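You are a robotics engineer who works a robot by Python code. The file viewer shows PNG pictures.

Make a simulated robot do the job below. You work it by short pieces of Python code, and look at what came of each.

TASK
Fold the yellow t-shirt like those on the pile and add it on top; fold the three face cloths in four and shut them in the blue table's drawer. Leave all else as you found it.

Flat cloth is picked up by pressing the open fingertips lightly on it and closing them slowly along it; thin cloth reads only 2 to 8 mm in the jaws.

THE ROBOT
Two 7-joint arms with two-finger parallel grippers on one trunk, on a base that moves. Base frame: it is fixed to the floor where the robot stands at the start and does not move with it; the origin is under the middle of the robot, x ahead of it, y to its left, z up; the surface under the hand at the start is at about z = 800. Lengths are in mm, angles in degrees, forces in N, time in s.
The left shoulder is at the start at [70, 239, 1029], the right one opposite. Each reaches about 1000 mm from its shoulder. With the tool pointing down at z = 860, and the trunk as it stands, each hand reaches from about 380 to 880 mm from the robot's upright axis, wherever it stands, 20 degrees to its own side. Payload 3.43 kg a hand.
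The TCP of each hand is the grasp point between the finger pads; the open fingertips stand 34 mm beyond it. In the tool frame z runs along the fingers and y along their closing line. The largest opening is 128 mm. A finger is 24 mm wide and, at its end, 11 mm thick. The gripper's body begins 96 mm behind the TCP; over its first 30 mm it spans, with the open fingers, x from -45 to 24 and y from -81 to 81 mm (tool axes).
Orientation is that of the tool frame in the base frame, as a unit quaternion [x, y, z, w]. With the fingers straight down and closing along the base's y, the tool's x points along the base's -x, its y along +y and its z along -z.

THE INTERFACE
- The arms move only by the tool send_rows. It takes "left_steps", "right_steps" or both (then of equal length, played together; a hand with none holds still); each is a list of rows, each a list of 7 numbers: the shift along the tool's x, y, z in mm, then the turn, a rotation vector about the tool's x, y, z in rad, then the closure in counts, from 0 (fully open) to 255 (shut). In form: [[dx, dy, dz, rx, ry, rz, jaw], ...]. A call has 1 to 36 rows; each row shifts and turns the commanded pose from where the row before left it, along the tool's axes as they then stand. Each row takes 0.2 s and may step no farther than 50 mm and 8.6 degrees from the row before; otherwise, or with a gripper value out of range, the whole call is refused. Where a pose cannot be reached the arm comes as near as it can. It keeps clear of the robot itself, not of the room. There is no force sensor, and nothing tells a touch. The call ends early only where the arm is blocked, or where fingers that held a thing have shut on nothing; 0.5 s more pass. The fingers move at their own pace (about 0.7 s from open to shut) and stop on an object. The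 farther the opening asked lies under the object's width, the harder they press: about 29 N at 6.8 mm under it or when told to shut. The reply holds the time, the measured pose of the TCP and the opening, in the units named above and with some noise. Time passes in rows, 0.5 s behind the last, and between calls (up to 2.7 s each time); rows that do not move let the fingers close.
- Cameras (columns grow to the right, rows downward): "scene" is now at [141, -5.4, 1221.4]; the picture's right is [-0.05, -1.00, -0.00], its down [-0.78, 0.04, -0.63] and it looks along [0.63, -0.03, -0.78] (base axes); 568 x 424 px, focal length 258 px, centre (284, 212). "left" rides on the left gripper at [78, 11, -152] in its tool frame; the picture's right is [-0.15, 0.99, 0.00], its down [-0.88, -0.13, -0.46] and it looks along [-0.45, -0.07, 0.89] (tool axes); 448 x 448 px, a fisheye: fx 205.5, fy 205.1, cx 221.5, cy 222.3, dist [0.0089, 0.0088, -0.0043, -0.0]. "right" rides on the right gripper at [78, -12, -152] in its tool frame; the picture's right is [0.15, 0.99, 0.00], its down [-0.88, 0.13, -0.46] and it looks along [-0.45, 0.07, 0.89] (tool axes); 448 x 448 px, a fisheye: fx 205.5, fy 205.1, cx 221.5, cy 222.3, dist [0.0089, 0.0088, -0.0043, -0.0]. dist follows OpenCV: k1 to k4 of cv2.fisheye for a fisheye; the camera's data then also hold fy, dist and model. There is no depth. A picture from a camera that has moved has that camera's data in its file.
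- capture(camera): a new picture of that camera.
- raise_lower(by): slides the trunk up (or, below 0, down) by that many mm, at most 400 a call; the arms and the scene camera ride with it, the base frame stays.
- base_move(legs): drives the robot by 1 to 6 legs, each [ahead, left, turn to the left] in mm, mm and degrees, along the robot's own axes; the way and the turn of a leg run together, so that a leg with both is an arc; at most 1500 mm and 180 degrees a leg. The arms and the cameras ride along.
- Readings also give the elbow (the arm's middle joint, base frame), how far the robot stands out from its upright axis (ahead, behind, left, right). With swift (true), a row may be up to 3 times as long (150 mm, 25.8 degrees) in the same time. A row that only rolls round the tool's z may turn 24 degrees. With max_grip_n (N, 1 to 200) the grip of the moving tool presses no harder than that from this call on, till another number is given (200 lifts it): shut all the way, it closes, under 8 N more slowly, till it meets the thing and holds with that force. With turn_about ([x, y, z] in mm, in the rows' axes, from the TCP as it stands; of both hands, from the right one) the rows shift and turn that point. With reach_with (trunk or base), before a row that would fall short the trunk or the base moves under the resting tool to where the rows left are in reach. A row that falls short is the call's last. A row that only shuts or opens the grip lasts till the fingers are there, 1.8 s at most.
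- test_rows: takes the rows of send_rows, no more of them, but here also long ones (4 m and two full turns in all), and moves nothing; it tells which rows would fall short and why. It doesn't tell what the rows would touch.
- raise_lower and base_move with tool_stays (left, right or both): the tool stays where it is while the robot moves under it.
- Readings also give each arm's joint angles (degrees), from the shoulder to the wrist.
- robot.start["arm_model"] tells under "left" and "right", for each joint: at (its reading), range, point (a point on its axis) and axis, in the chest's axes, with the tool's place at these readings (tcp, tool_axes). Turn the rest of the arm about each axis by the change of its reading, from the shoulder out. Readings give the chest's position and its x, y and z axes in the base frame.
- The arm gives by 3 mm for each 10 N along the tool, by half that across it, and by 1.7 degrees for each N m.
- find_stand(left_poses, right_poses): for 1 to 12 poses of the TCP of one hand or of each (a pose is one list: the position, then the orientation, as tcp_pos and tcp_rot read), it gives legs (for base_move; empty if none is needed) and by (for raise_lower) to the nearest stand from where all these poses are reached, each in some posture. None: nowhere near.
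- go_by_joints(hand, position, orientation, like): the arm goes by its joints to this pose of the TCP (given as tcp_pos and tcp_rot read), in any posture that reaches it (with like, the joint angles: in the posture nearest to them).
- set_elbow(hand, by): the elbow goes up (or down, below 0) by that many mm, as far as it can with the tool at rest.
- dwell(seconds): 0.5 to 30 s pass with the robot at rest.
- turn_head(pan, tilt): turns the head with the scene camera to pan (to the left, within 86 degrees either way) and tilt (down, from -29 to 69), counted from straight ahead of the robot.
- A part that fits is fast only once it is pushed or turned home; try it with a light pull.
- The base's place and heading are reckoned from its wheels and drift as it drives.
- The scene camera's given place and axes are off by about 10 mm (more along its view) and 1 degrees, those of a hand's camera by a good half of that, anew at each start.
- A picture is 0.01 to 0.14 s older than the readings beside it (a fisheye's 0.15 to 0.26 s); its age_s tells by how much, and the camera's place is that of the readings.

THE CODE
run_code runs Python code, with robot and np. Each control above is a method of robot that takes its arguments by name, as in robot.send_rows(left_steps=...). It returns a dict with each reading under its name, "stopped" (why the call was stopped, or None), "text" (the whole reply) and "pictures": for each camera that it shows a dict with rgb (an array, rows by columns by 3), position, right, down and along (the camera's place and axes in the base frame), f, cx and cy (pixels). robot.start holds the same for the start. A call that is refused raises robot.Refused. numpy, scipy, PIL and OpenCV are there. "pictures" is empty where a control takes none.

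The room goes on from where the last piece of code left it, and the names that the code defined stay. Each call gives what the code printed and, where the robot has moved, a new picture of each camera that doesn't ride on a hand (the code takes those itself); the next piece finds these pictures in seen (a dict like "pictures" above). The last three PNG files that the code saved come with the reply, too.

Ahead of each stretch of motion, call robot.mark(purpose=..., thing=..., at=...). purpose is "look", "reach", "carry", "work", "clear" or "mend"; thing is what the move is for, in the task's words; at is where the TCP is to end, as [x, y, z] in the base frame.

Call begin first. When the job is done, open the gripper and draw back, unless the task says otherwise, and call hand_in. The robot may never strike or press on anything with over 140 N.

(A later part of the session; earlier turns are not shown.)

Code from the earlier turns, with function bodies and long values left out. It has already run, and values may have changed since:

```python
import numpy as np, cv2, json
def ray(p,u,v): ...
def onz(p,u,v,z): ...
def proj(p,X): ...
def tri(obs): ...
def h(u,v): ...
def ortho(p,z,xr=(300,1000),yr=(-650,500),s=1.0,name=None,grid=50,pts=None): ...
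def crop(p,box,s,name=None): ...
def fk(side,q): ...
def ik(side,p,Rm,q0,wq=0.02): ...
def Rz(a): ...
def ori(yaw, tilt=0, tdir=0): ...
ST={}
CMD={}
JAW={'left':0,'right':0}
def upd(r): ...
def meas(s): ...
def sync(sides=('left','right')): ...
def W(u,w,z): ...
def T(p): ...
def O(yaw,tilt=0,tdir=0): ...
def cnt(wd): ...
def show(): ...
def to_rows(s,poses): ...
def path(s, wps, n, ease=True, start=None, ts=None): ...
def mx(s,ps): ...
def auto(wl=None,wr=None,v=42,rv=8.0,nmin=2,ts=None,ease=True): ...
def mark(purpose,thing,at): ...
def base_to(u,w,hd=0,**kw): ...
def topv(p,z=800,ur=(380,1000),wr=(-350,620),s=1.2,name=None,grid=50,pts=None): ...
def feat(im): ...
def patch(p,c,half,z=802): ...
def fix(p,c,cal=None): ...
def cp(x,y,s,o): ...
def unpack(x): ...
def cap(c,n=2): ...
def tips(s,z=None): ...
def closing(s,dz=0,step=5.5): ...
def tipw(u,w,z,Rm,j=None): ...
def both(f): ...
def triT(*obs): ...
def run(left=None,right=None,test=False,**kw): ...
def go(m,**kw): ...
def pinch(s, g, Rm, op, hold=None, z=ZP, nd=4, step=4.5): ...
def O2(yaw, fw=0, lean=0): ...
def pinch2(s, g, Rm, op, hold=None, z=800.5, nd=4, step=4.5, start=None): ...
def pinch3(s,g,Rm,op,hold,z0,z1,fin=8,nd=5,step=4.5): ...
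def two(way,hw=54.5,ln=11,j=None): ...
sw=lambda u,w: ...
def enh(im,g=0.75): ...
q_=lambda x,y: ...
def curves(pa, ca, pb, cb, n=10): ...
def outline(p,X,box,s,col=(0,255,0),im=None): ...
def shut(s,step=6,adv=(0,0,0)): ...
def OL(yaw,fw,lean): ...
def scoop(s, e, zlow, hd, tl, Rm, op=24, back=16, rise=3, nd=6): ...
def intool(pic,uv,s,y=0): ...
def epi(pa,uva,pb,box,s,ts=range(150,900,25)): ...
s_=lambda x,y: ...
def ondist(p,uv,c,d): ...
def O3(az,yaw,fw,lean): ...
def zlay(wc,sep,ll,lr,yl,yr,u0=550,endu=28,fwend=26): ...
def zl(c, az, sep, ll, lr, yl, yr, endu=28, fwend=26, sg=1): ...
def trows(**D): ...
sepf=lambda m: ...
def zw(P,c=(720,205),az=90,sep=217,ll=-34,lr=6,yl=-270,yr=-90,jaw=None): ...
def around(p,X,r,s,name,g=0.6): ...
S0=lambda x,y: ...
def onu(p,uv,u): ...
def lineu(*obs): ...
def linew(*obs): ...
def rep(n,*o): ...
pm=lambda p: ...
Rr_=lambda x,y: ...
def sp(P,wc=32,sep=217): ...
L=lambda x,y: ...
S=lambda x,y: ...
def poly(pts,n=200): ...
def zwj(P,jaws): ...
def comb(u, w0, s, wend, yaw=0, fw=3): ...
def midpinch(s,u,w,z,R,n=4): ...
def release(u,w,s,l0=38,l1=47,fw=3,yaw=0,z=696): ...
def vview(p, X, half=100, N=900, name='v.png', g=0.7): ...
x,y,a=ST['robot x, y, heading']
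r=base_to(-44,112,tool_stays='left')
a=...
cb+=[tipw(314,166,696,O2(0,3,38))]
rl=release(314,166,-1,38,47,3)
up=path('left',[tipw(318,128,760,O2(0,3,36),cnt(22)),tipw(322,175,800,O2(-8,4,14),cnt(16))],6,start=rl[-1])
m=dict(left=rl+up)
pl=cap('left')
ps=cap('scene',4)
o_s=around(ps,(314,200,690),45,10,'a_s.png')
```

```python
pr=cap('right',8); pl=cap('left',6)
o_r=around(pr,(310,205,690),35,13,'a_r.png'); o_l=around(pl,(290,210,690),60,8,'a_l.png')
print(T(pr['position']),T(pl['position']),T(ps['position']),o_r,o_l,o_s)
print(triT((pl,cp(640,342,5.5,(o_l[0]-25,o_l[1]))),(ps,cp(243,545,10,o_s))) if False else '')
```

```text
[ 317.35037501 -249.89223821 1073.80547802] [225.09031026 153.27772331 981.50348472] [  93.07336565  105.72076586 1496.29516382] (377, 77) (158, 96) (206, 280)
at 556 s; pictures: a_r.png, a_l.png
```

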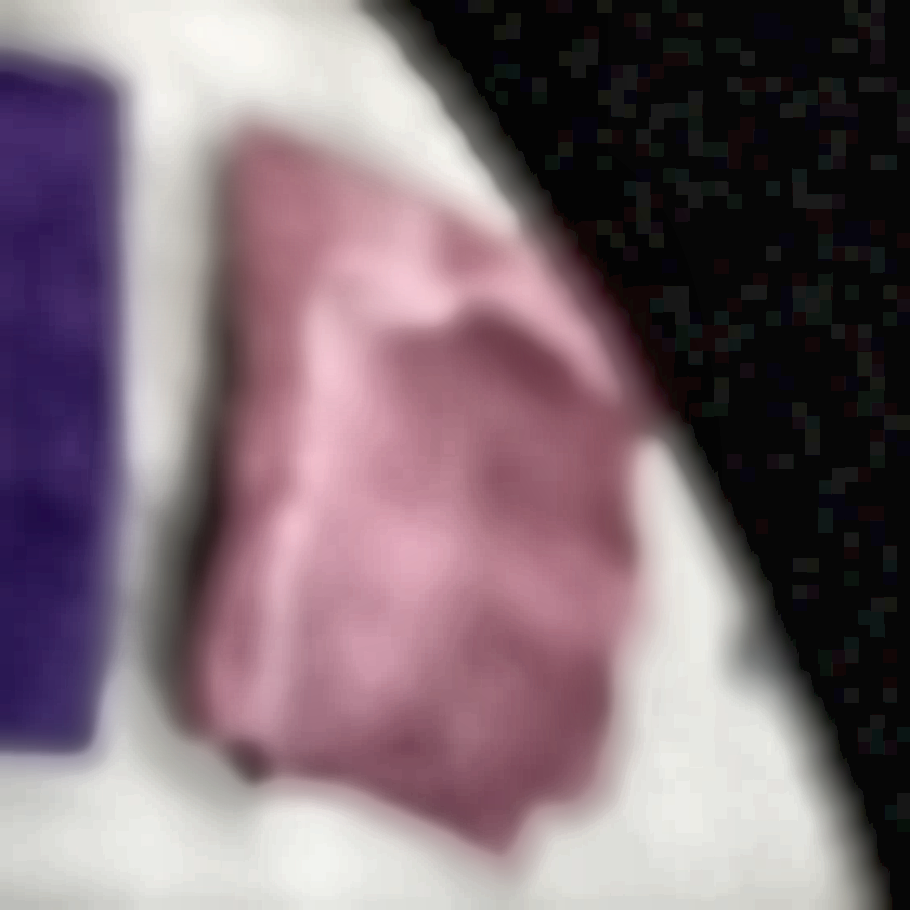

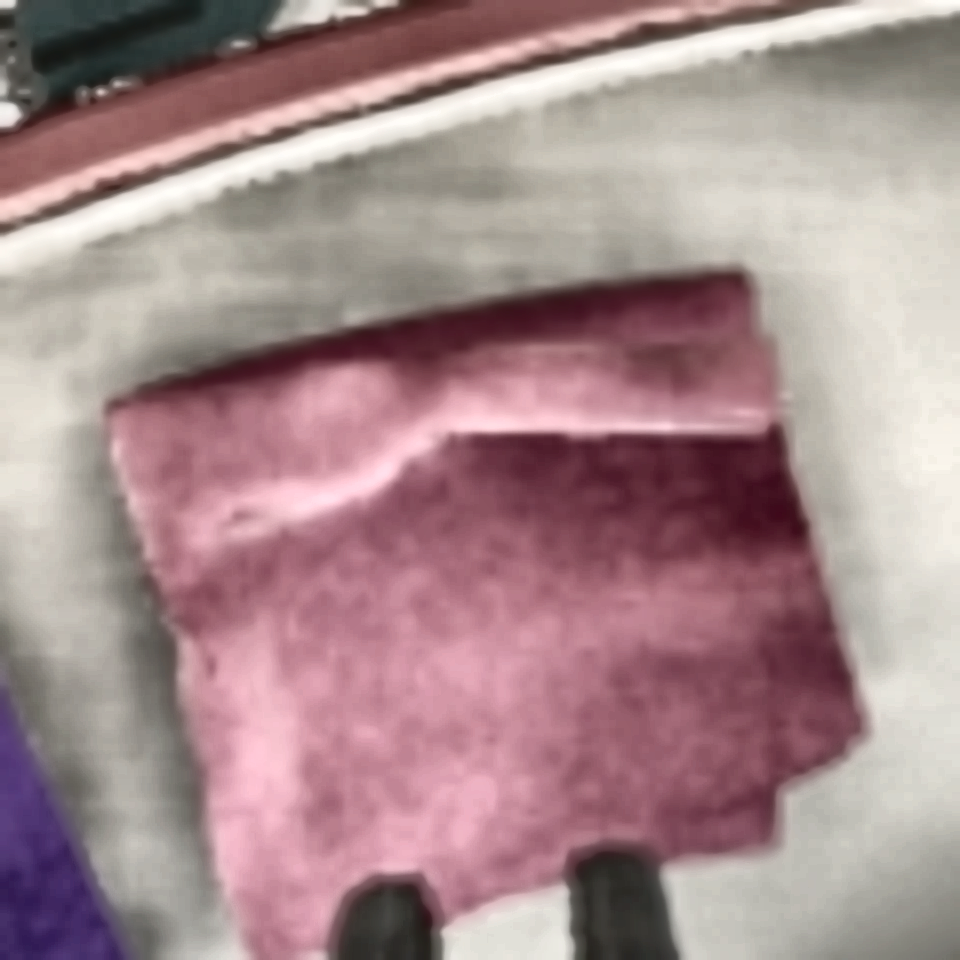

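```python
for nm,a,b in[('notch',(447,436),(478,305)),('tip',(775,428),(620,400)),('near right corner',(108,405),(243,120)),('far top corner',(778,848),(505,855)),('far low corner',(868,735),(590,800)),('bulge',(330,505),(425,325))]:
    print(nm,triT((pl,cp(*a,8,o_l)),(pr,cp(*b,13,o_r))))
print(triT((pl,cp(447,436,8,o_l)),(ps,cp(455,600,10,o_s))),triT((pl,cp(775,428,8,o_l)),(ps,cp(243,545,10,o_s))),triT((pl,cp(745,270,8,o_l)),(ps,cp(222,657,10,o_s))))
```

```text
notch (array([278., 205., 691.]), [0.1, 0.1])
tip (array([293., 266., 684.]), [5.1, 5.1])
near right corner (array([254., 150., 679.]), [0.3, 0.3])
far top corner (array([388., 251., 674.]), [2.0, 2.0])
far low corner (array([372., 278., 674.]), [0.0, 0.0])
bulge (array([284., 181., 697.]), [1.8, 1.8])
(array([271., 198., 722.]), [2.0, 2.0]) (array([291., 260., 706.]), [0.9, 0.9]) (array([264., 265., 696.]), [0.3, 0.3])
at 556 s; pictures: none, as the robot has not moved
```

```python
def pin(uf,w,z,op,dz=2.6,yaw=-90):
    # far finger's inner face at uf, its tip at height z; near fingertip dz higher
    fw=-np.degrees(np.arctan2(dz,op+11)); Rm=O2(yaw,fw,0)
    return tipw(uf-op/2,w,z+(op/2+5.5)*np.sin(np.radians(-fw)),Rm,cnt(op))
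wl=[tipw(322,205,775,O2(-55,0,5),cnt(16)),tipw(322,220,730,O2(-88,-4,0),cnt(16)),pin(330,220,700,16),pin(330,220,682,16)]
m=auto(wl=wl,v=22); print(len(m['left']))
mark('mend','smooth the curled edge of the pink face cloth',wl[-1][0])
go(m)
print(np.round(tips('left'),1),T(CMD['left'][0]+34*CMD['left'][1][:,2]))
pl=cap('left',3);ps=cap('scene',4);pr=cap('right',6)
o_l=around(pl,(305,215,685),120,4,'a_l.png'); o_r=around(pr,(310,205,690),35,13,'a_r.png')
```

```text
26
[[313.8 207.3 684. ]
 [330.3 207.3 682.4]
 [313.8 231.3 684.1]
 [330.3 231.3 682.5]] [322.         220.         683.29401416]
at 561 s; pictures: scene, a_l.png, a_r.png
```

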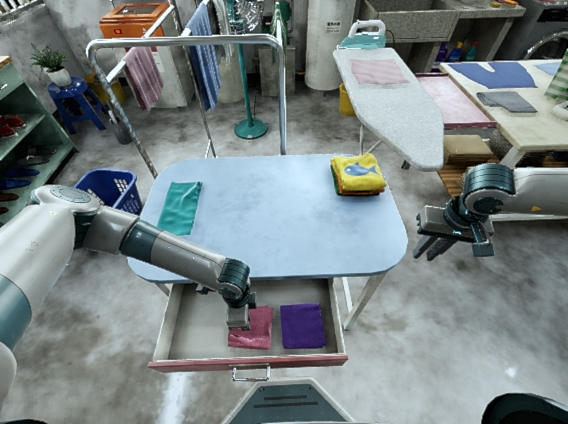

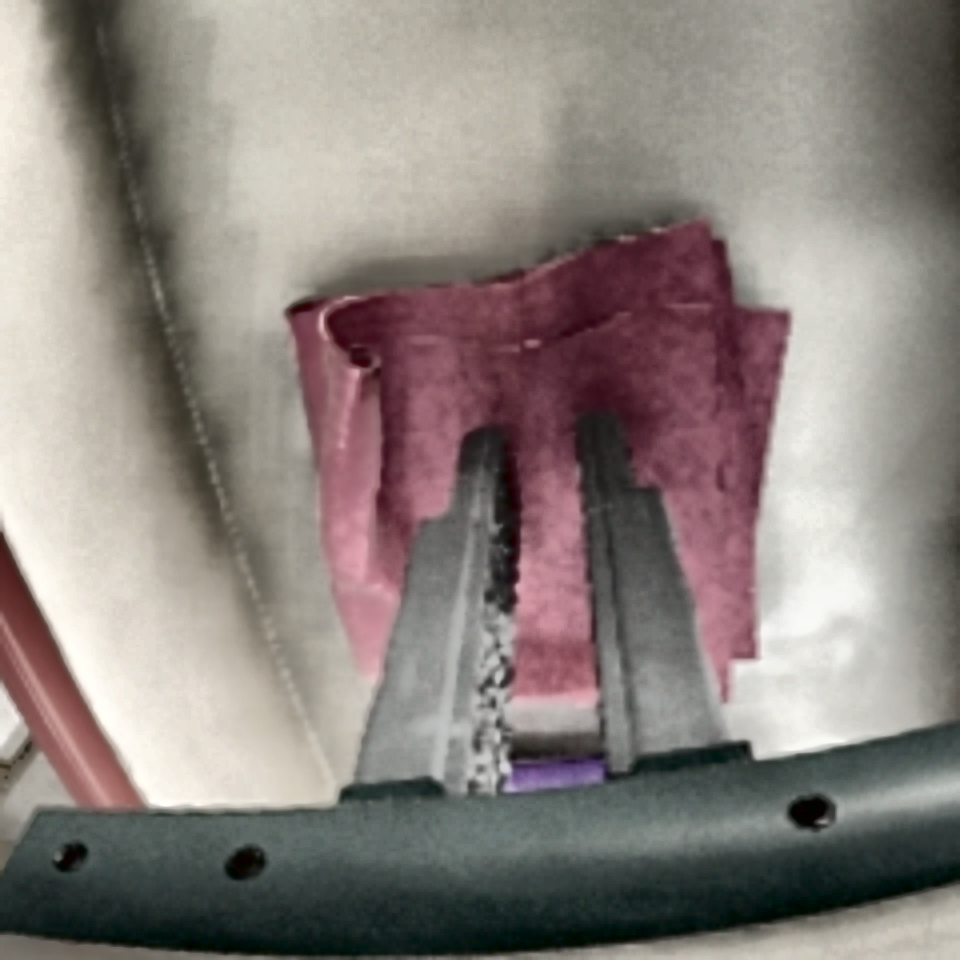

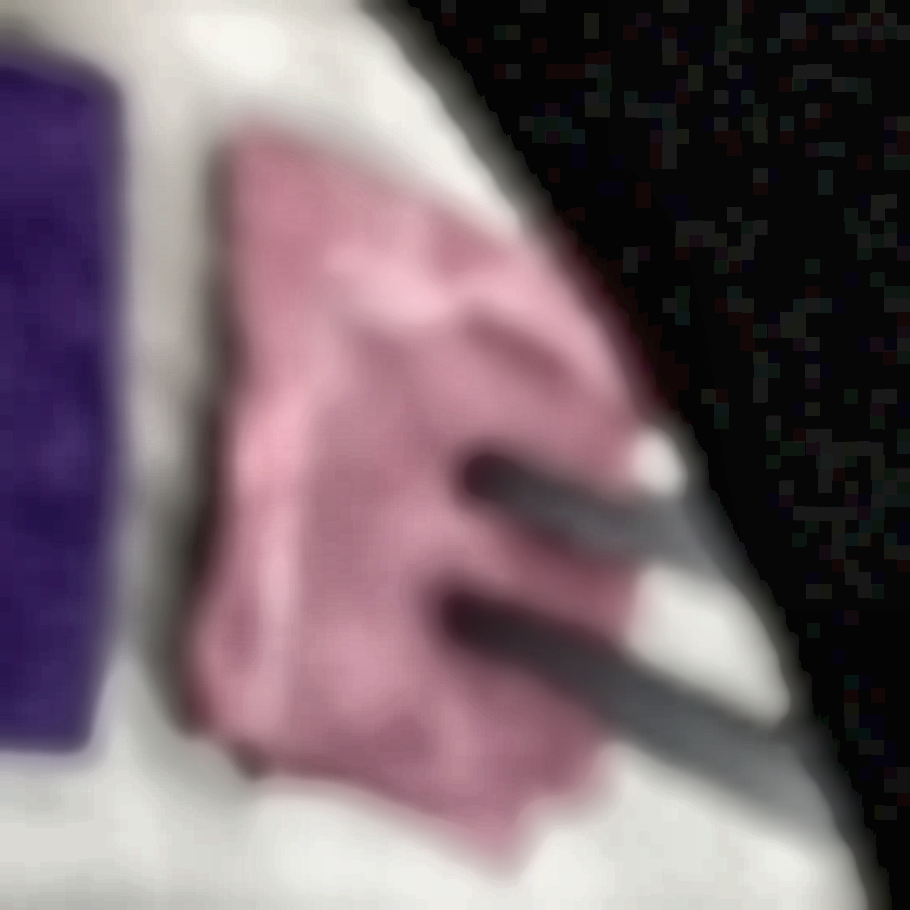

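```python
go(dict(left=[pin(330,220,680.5,16),pin(330,220,679,16),pin(330,220,679,16)]))
print(np.round(tips('left'),1),T(CMD['left'][0]+34*CMD['left'][1][:,2]))
```

```text
[[313.9 207.4 682.5]
 [330.2 207.4 680.9]
 [313.9 231.4 682.6]
 [330.1 231.4 681. ]] [322.         220.         680.29401416]
at 562 s; pictures: scene
```

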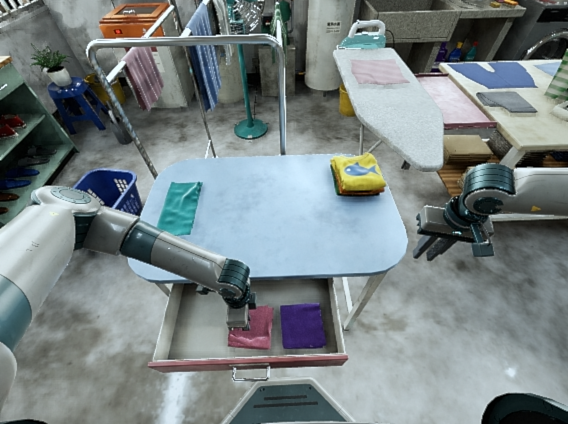

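```python
ops=np.linspace(16,70,11)
rows=[]
for i in range(1,12):
    k=min(i,10); p,Rm,_=pin(330,220,679,ops[k],dz=3+2.0*k/10); rows.append((p,Rm,cnt(ops[max(i-1,0)])))
go(dict(left=rows))
print(np.round(tips('left'),1))
pl=cap('left',3);pr=cap('right',6);ps=cap('scene',4)
o_l=around(pl,(305,215,685),120,4,'a_l.png'); o_r=around(pr,(310,205,690),35,13,'a_r.png'); o_s=around(ps,(314,200,690),45,10,'a_s.png')
```

```text
[[262.  207.5 684.1]
 [331.5 207.4 680.5]
 [262.1 231.5 684.2]
 [331.6 231.4 680.6]]
at 564 s; pictures: scene, a_l.png, a_r.png, a_s.png
```

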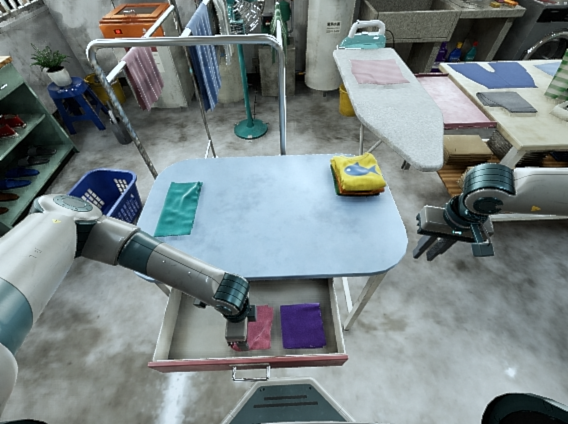

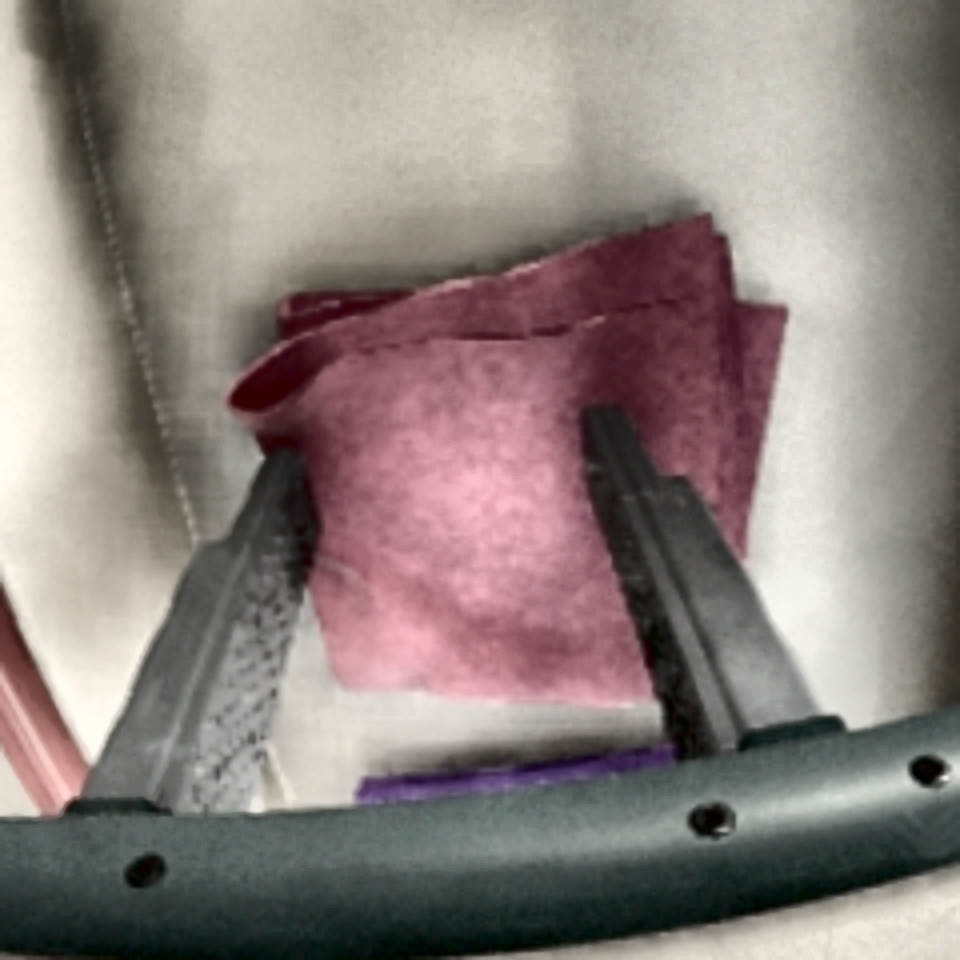

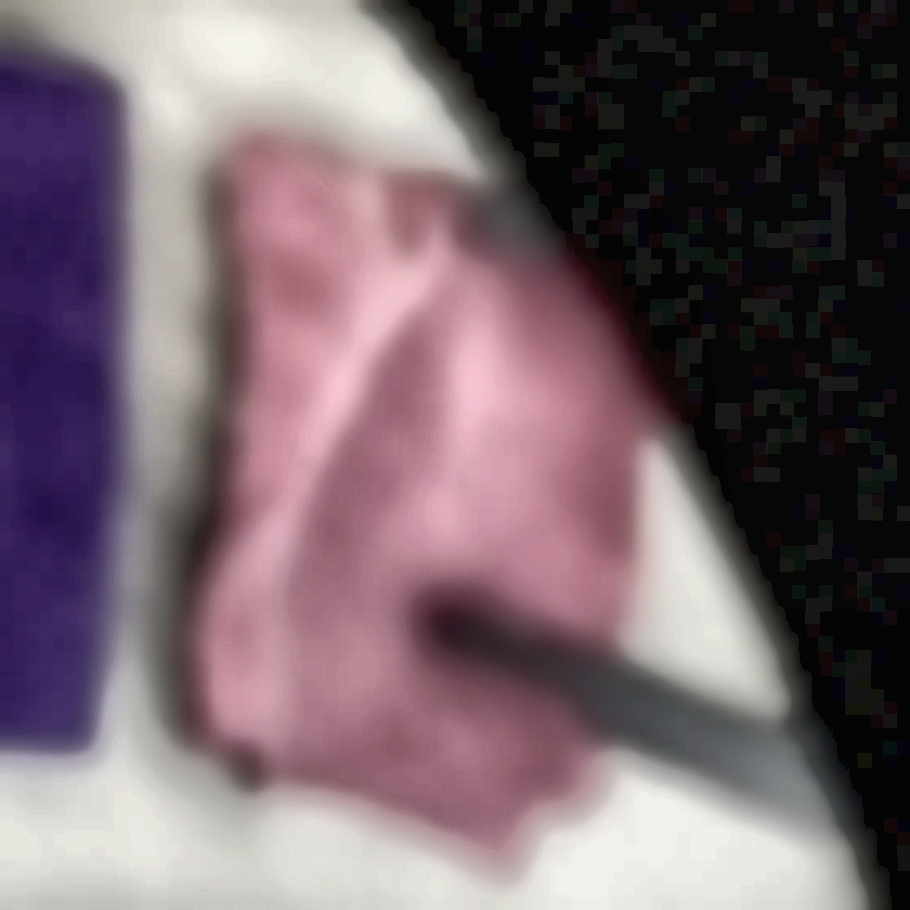

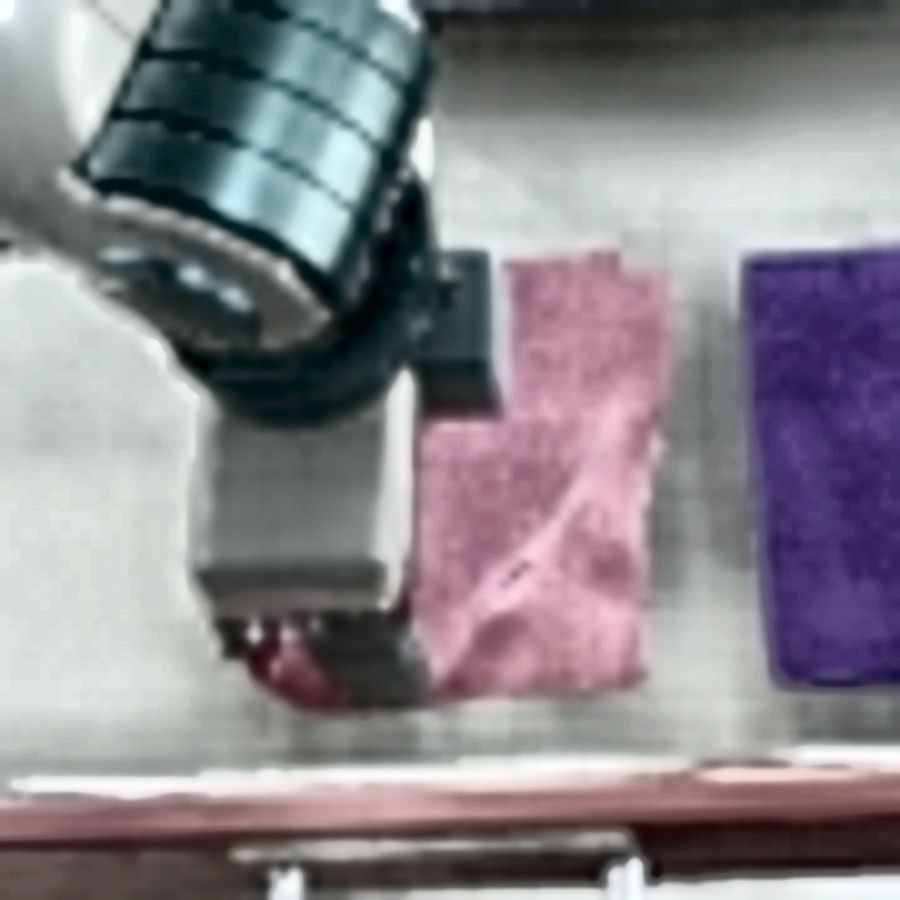

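```python
wl=[tipw(295,220,705,O2(-90,-3,0),cnt(70)),tipw(300,222,760,O2(-90,0,0),cnt(66)),tipw(318,228,815,O2(-90,3,0),cnt(60))]
m=auto(wl=wl,v=26); mark('clear','pink face cloth',wl[-1][0]); go(m)
pl=cap('left',4);pr=cap('right',6);ps=cap('scene',4)
o_l=around(pl,(310,210,685),65,7,'a_l.png'); o_r=around(pr,(310,205,690),35,13,'a_r.png'); topv(pl,682,(190,450),(80,380),3,'a_t.png')
```

```text
at 566 s; pictures: scene, a_l.png, a_r.png, a_t.png
```

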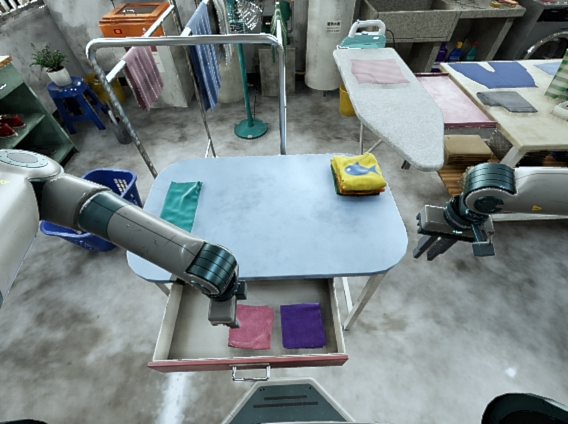

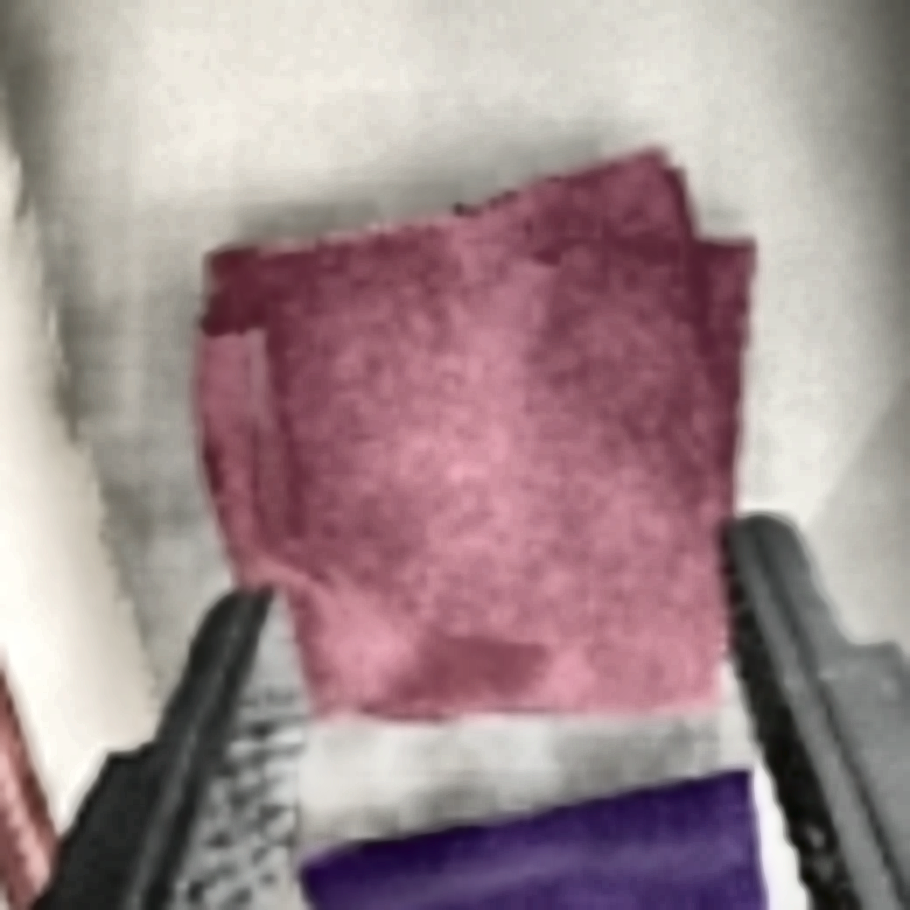

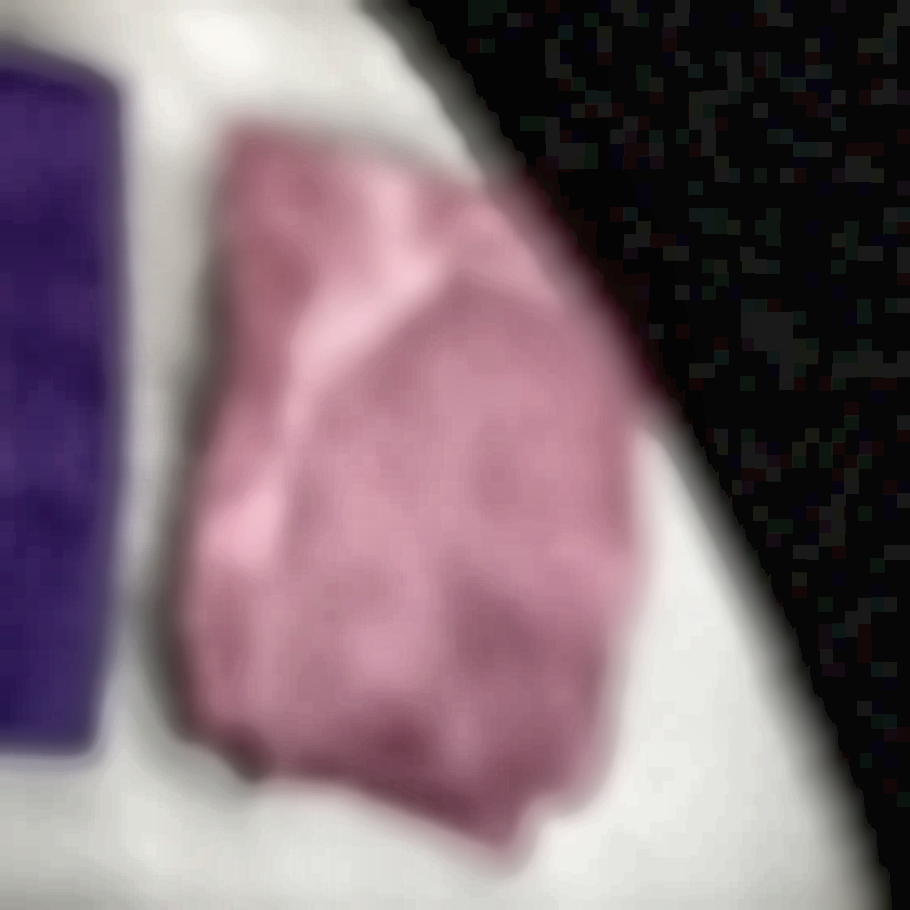

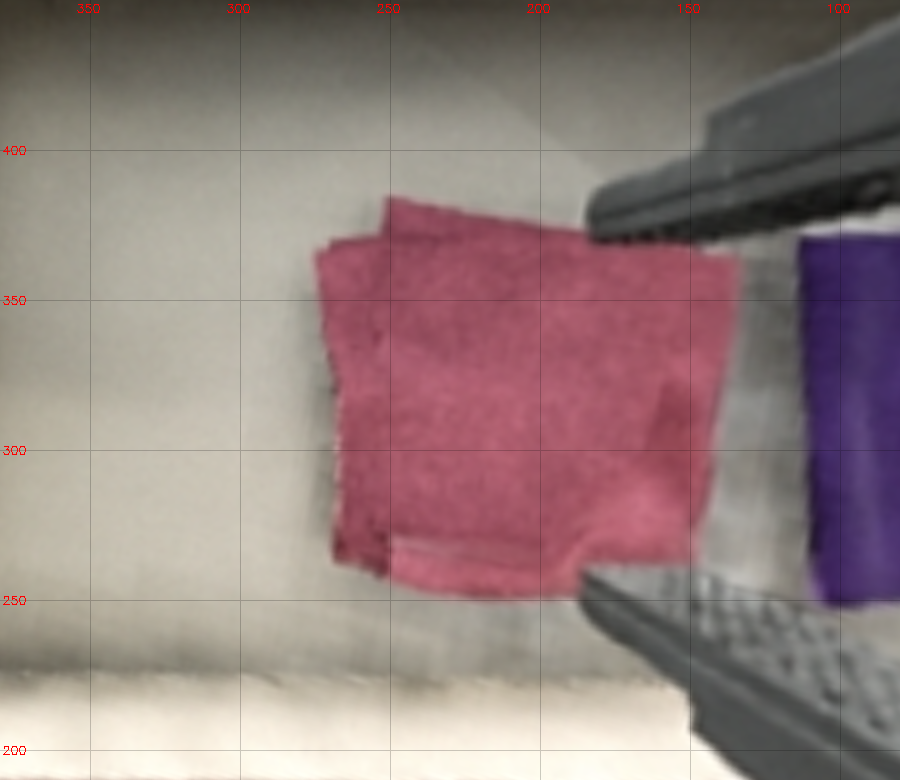

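```python
Rq=O2(-90,0,0)
wl=[tipw(380,265,868,O2(-90,4,0),cnt(60)),tipw(560,385,900,O2(-90,4,0),cnt(60)),tipw(690,452,885,Rq,cnt(60)),tipw(704,460,850,Rq,cnt(60))]
m=auto(wl=wl,v=40); print(len(m['left']))
mark('reach','teal face cloth, middle of the strip',tipw(704,460,801,Rq)[0])
go(m)
pl=cap('left',4);ps=cap('scene',4)
topv(pl,803,(550,860),(350,580),3,'a_t.png'); topv(ps,803,(550,860),(350,580),3,'a_s.png'); around(pl,(770,440,803),60,8,'a_l.png')
print(np.round(tips('left'),1),ST['left_width'],ST['chest position'])
```

```text
17
[[673.3 447.6 850.2]
 [735.9 447.2 849.9]
 [673.4 471.6 850.3]
 [736.  471.2 850. ]] 62.6 [5.2, 119.9, 1298.2]
at 570 s; pictures: scene, a_t.png, a_s.png, a_l.png
```

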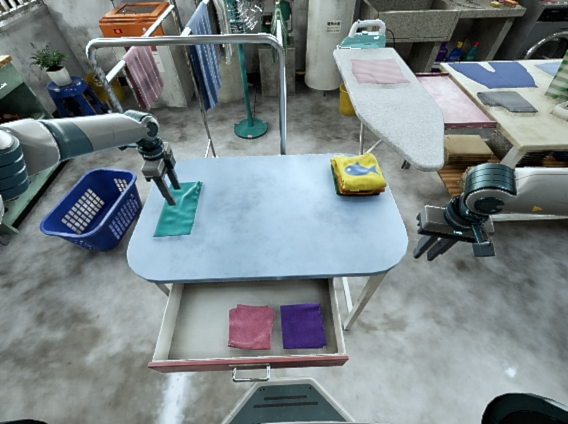

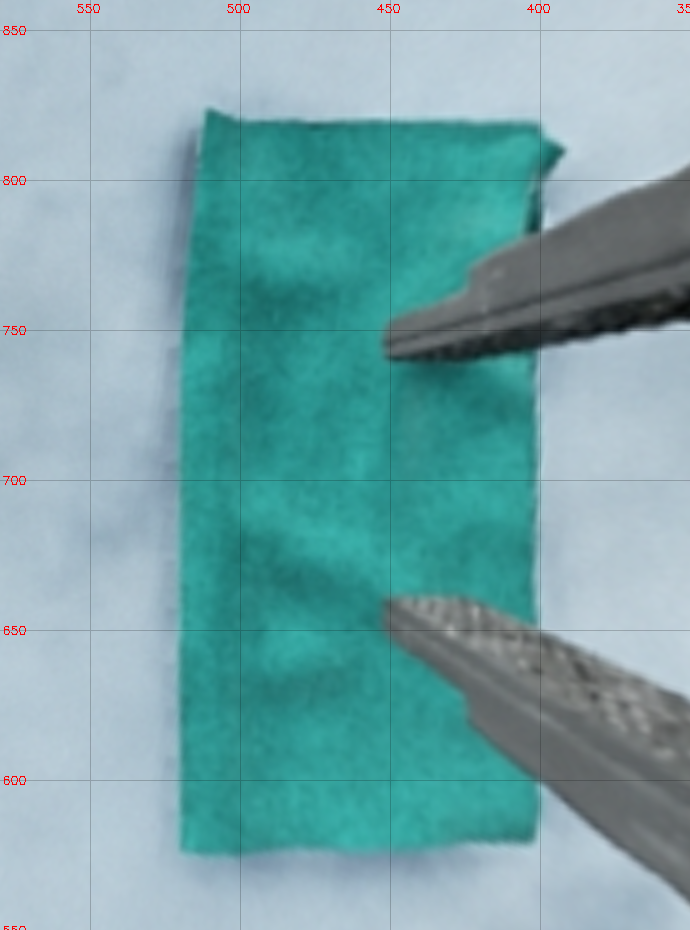

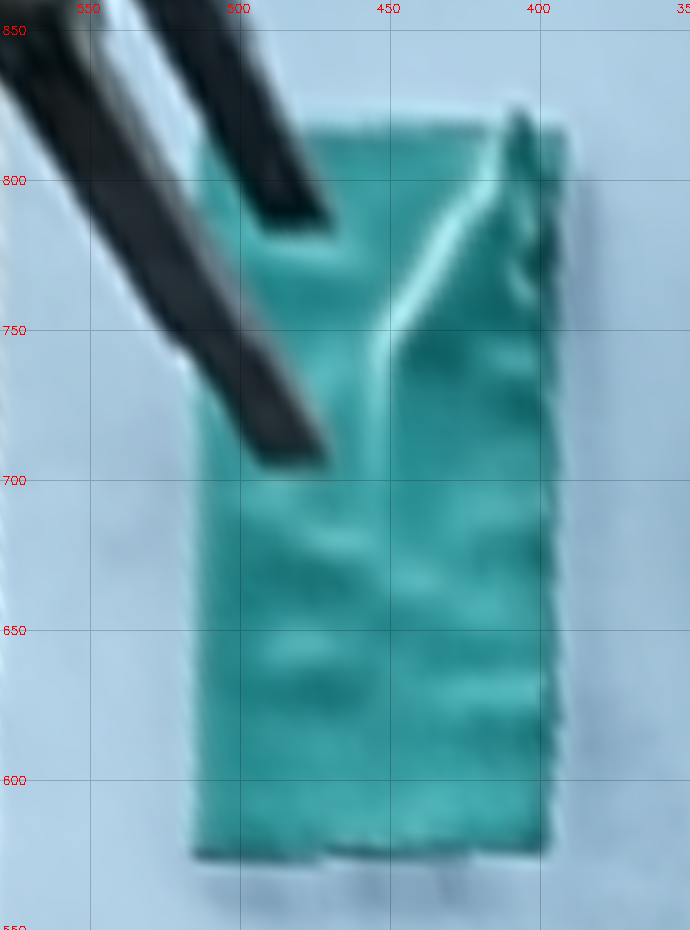

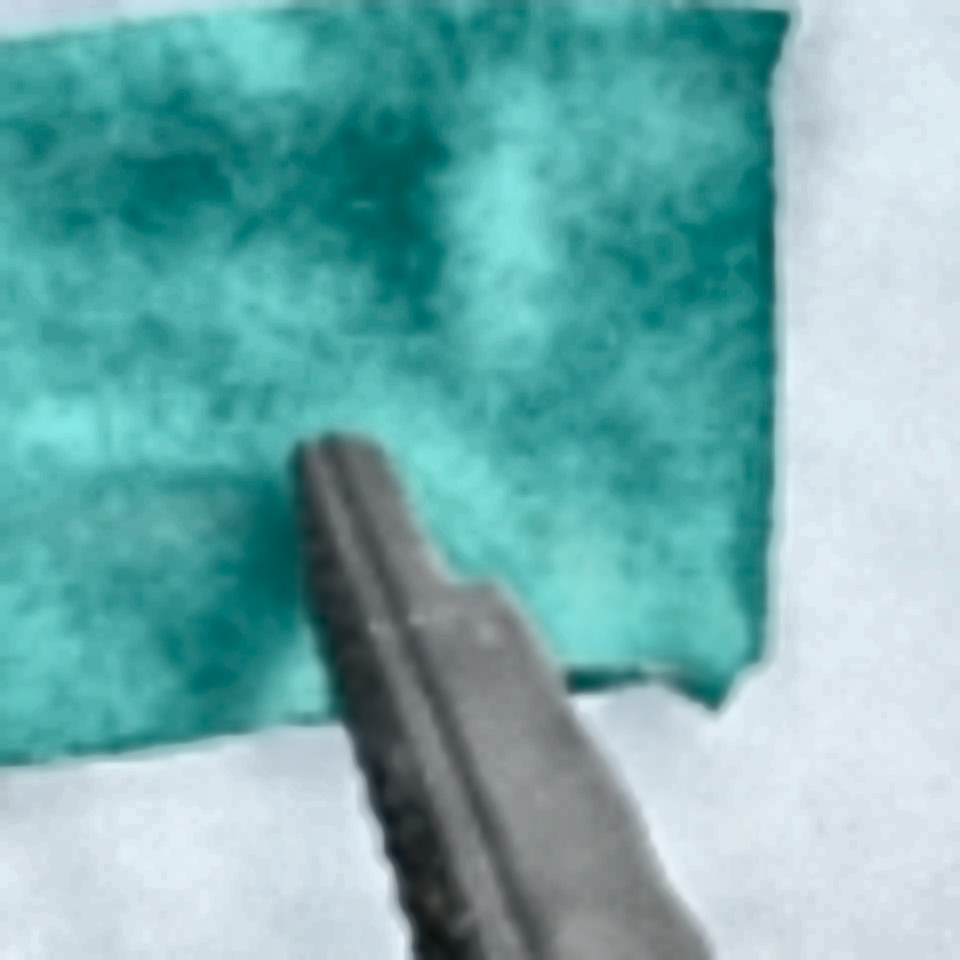

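```python
Rq=O2(-90.3,0,0)
dn=path('left',[tipw(701.5,459.5,800.8,Rq,cnt(62))],5); p=dn[-1][0]
cl=[(p,Rq,cnt(wd)) for wd in np.arange(58,13,-4.0)]+[(p,Rq,255),(p,Rq,255)]
go(dict(left=dn+[dn[-1],dn[-1]]+cl))
print(ST['left_width'],np.round(np.mean(tips('left'),0),1))
pl=cap('left',3);ps=cap('scene',4)
around(pl,(701,459,805),130,3.6,'a_l.png'); topv(pl,803,(550,860),(350,580),3,'a_t.png'); vview(ps,(701,459,810),120,name='a_s.png')
```

```text
9.1 [702.1 459.  802.1]
at 577 s; pictures: scene, a_l.png, a_t.png, a_s.png
```

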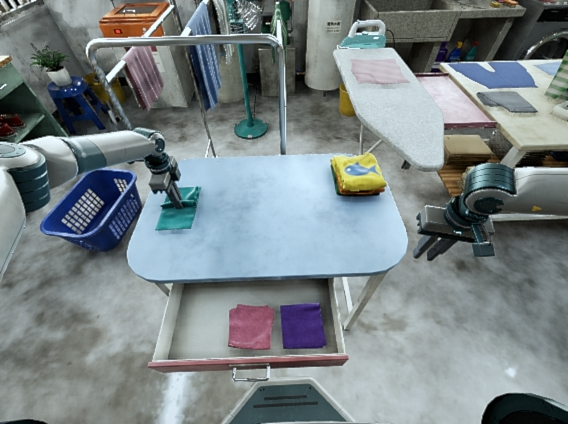

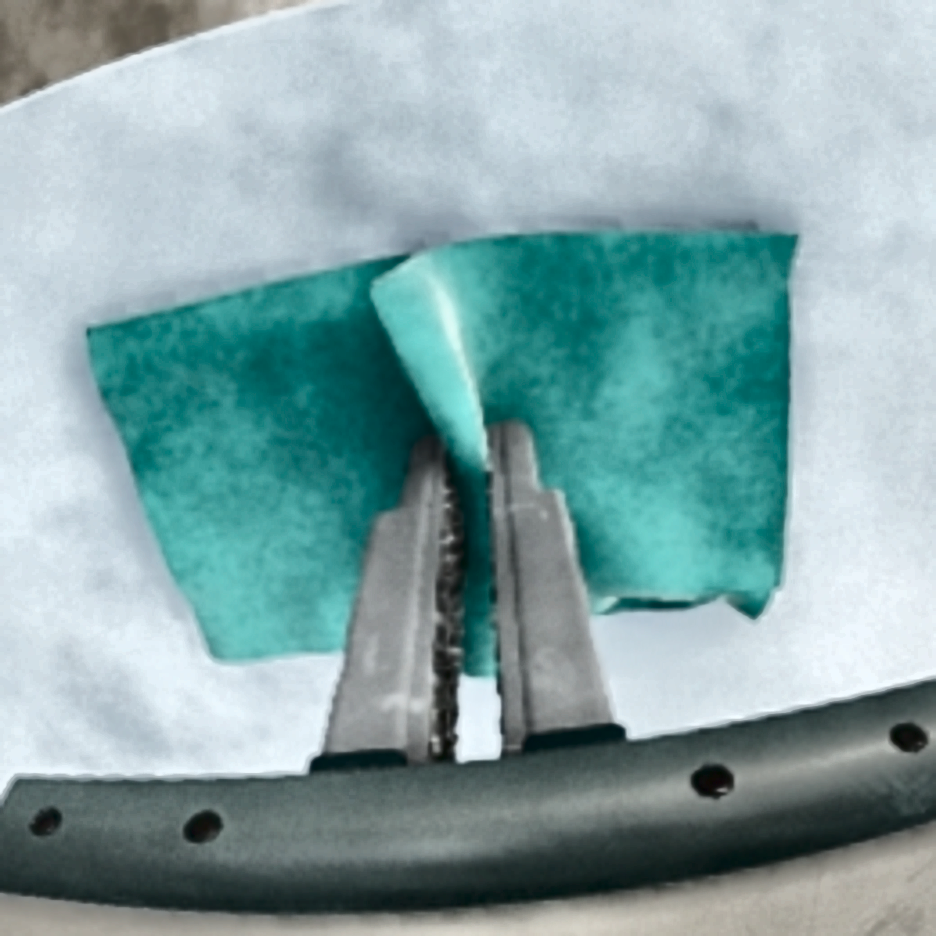

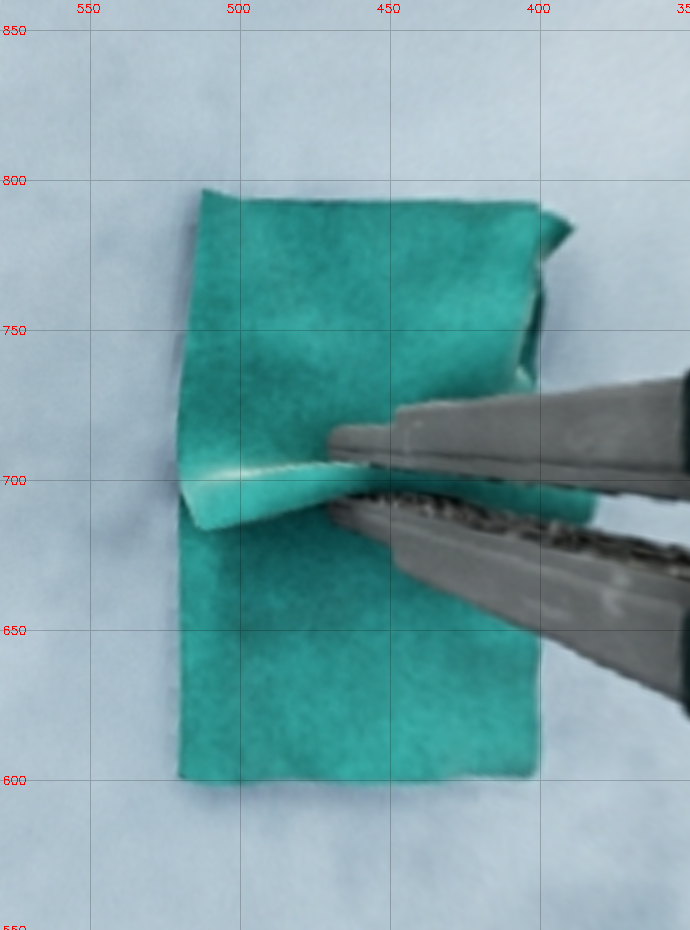

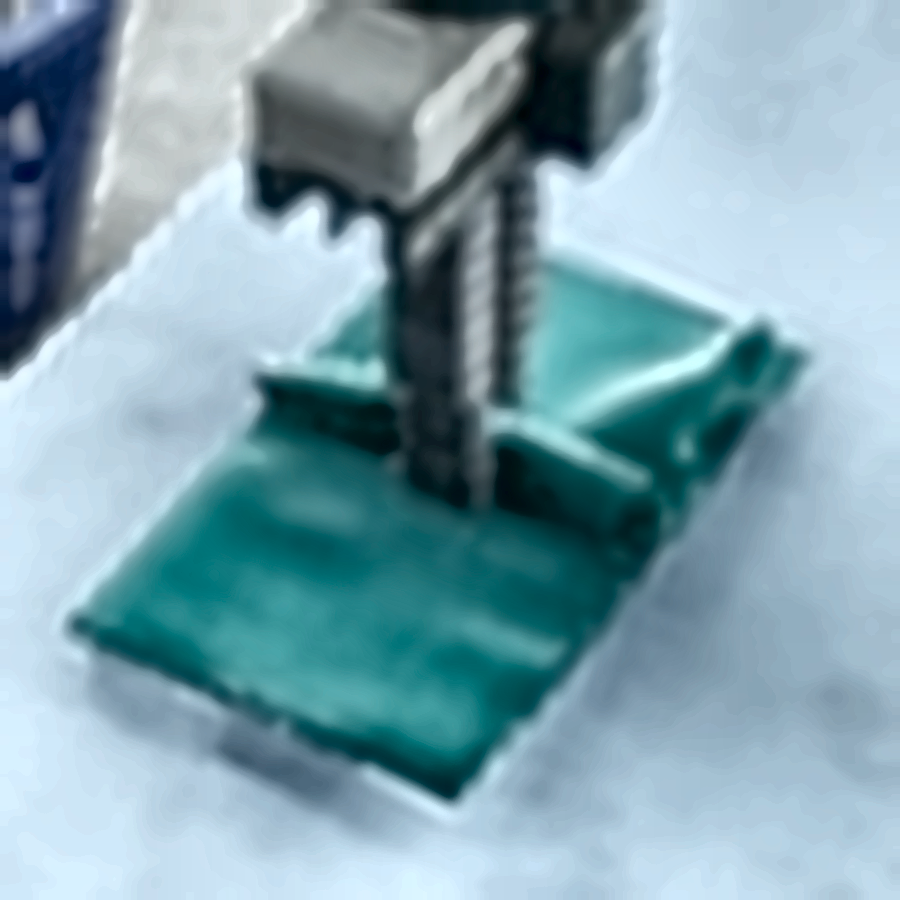

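```python
mark('work','fold the teal face cloth in four',tipw(316,517,828,O2(0,3,0))[0])
m1=auto(wl=[tipw(701.5,459.5,850,Rq),tipw(698,460,900,Rq),tipw(672,463,942,Rq)],v=16); go(m1); print(ST['left_width'])
pl=cap('left',3);ps=cap('scene',6);pr=cap('right',6)
around(pl,(672,463,900),110,4,'a_l.png'); vview(ps,(672,463,890),110,name='a_s.png')
try: vview(pr,(672,463,890),110,name='a_r.png')
except Exception as ex: print(ex)
```

```text
7.5
at 581 s; pictures: scene, a_l.png, a_s.png, a_r.png
```

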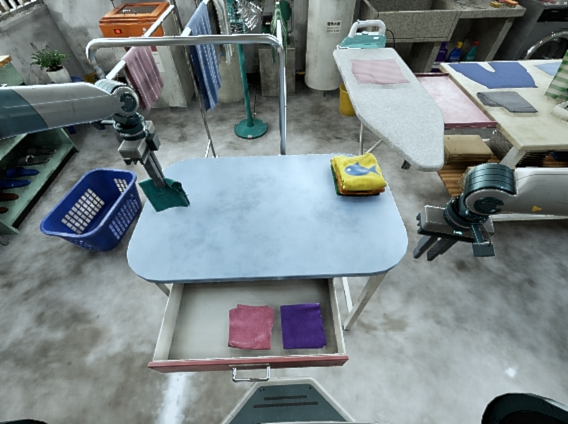

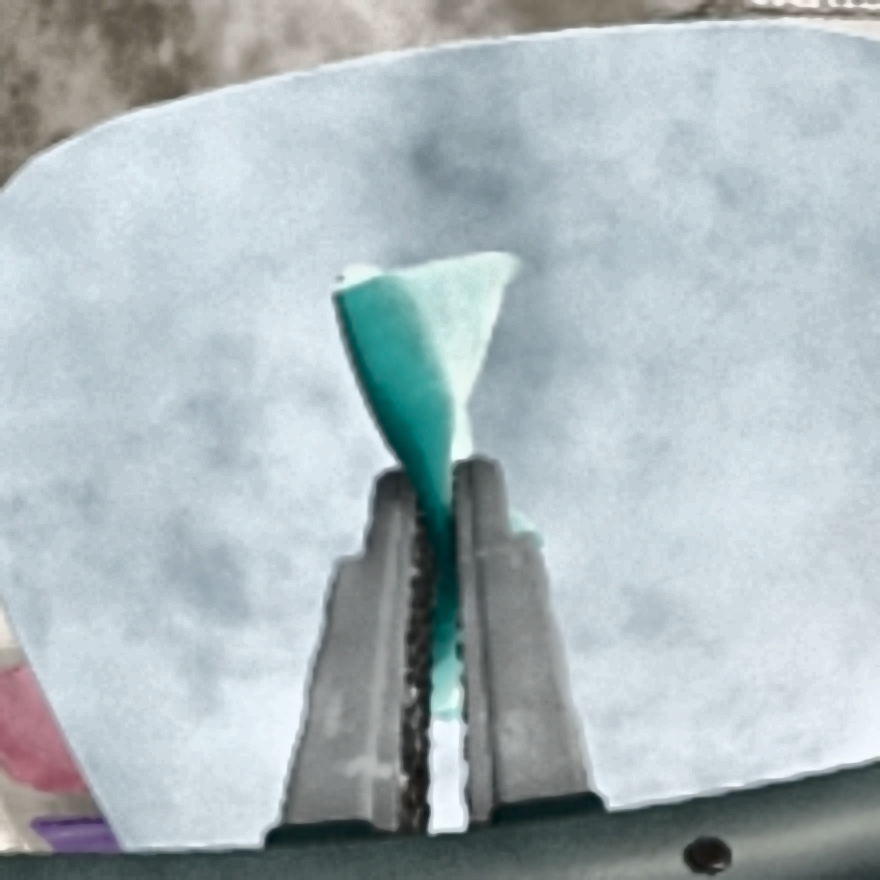

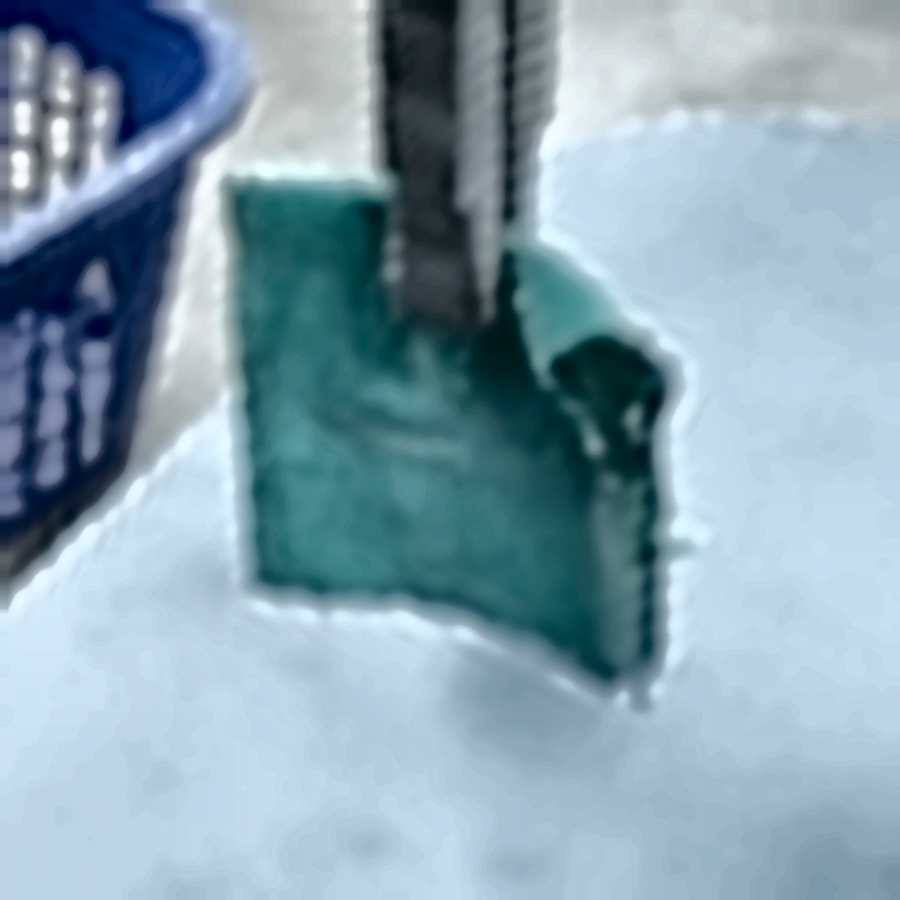

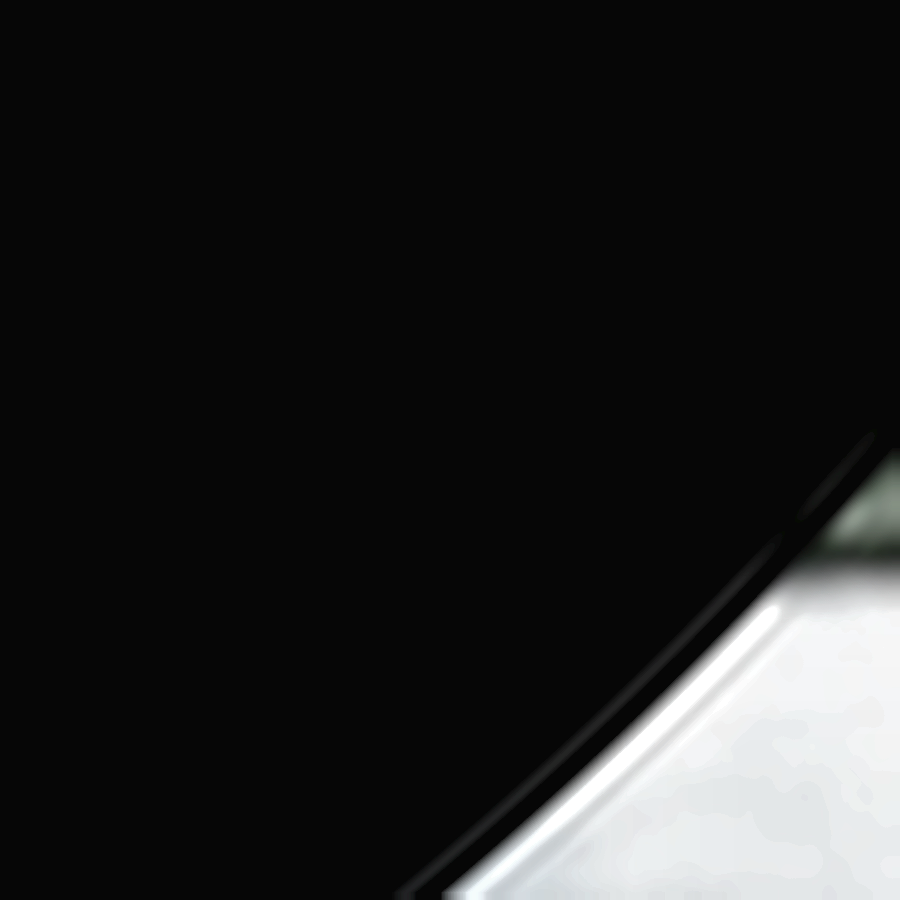

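```python
wl=[tipw(560,480,945,O2(-58,1,0)),tipw(420,505,935,O2(-22,2,0)),tipw(328,518,890,O2(-3,3,0)),tipw(316,516,830,O2(0,3,0))]
m1=auto(wl=wl,v=26,rv=6)
cb=comb(316,439,-1,316); cb[0]=tipw(316,500,798,O2(0,3,0))
a=path('left',cb,22,start=m1['left'][-1])
m=dict(left=m1['left']+a); print(len(m['left']),mx('left',m['left']))
mark('carry','teal face cloth into the drawer',cb[-1][0])
go(m1); go(dict(left=a))
print(ST['left_width'],np.round(np.mean(tips('left'),0),1))
pl=cap('left',3);ps=cap('scene',4)
around(pl,(316,355,690),120,4,'a_l.png'); around(ps,(316,350,690),55,8,'a_s.png')
topv(pl,682,(190,450),(200,500),3,'a_t.png')
```

```text
48 (np.float64(25.933428596388037), np.float64(4.247475753562925))
2.7 [316.7 314.7 696.9]
at 593 s; pictures: scene, a_l.png, a_s.png, a_t.png
```

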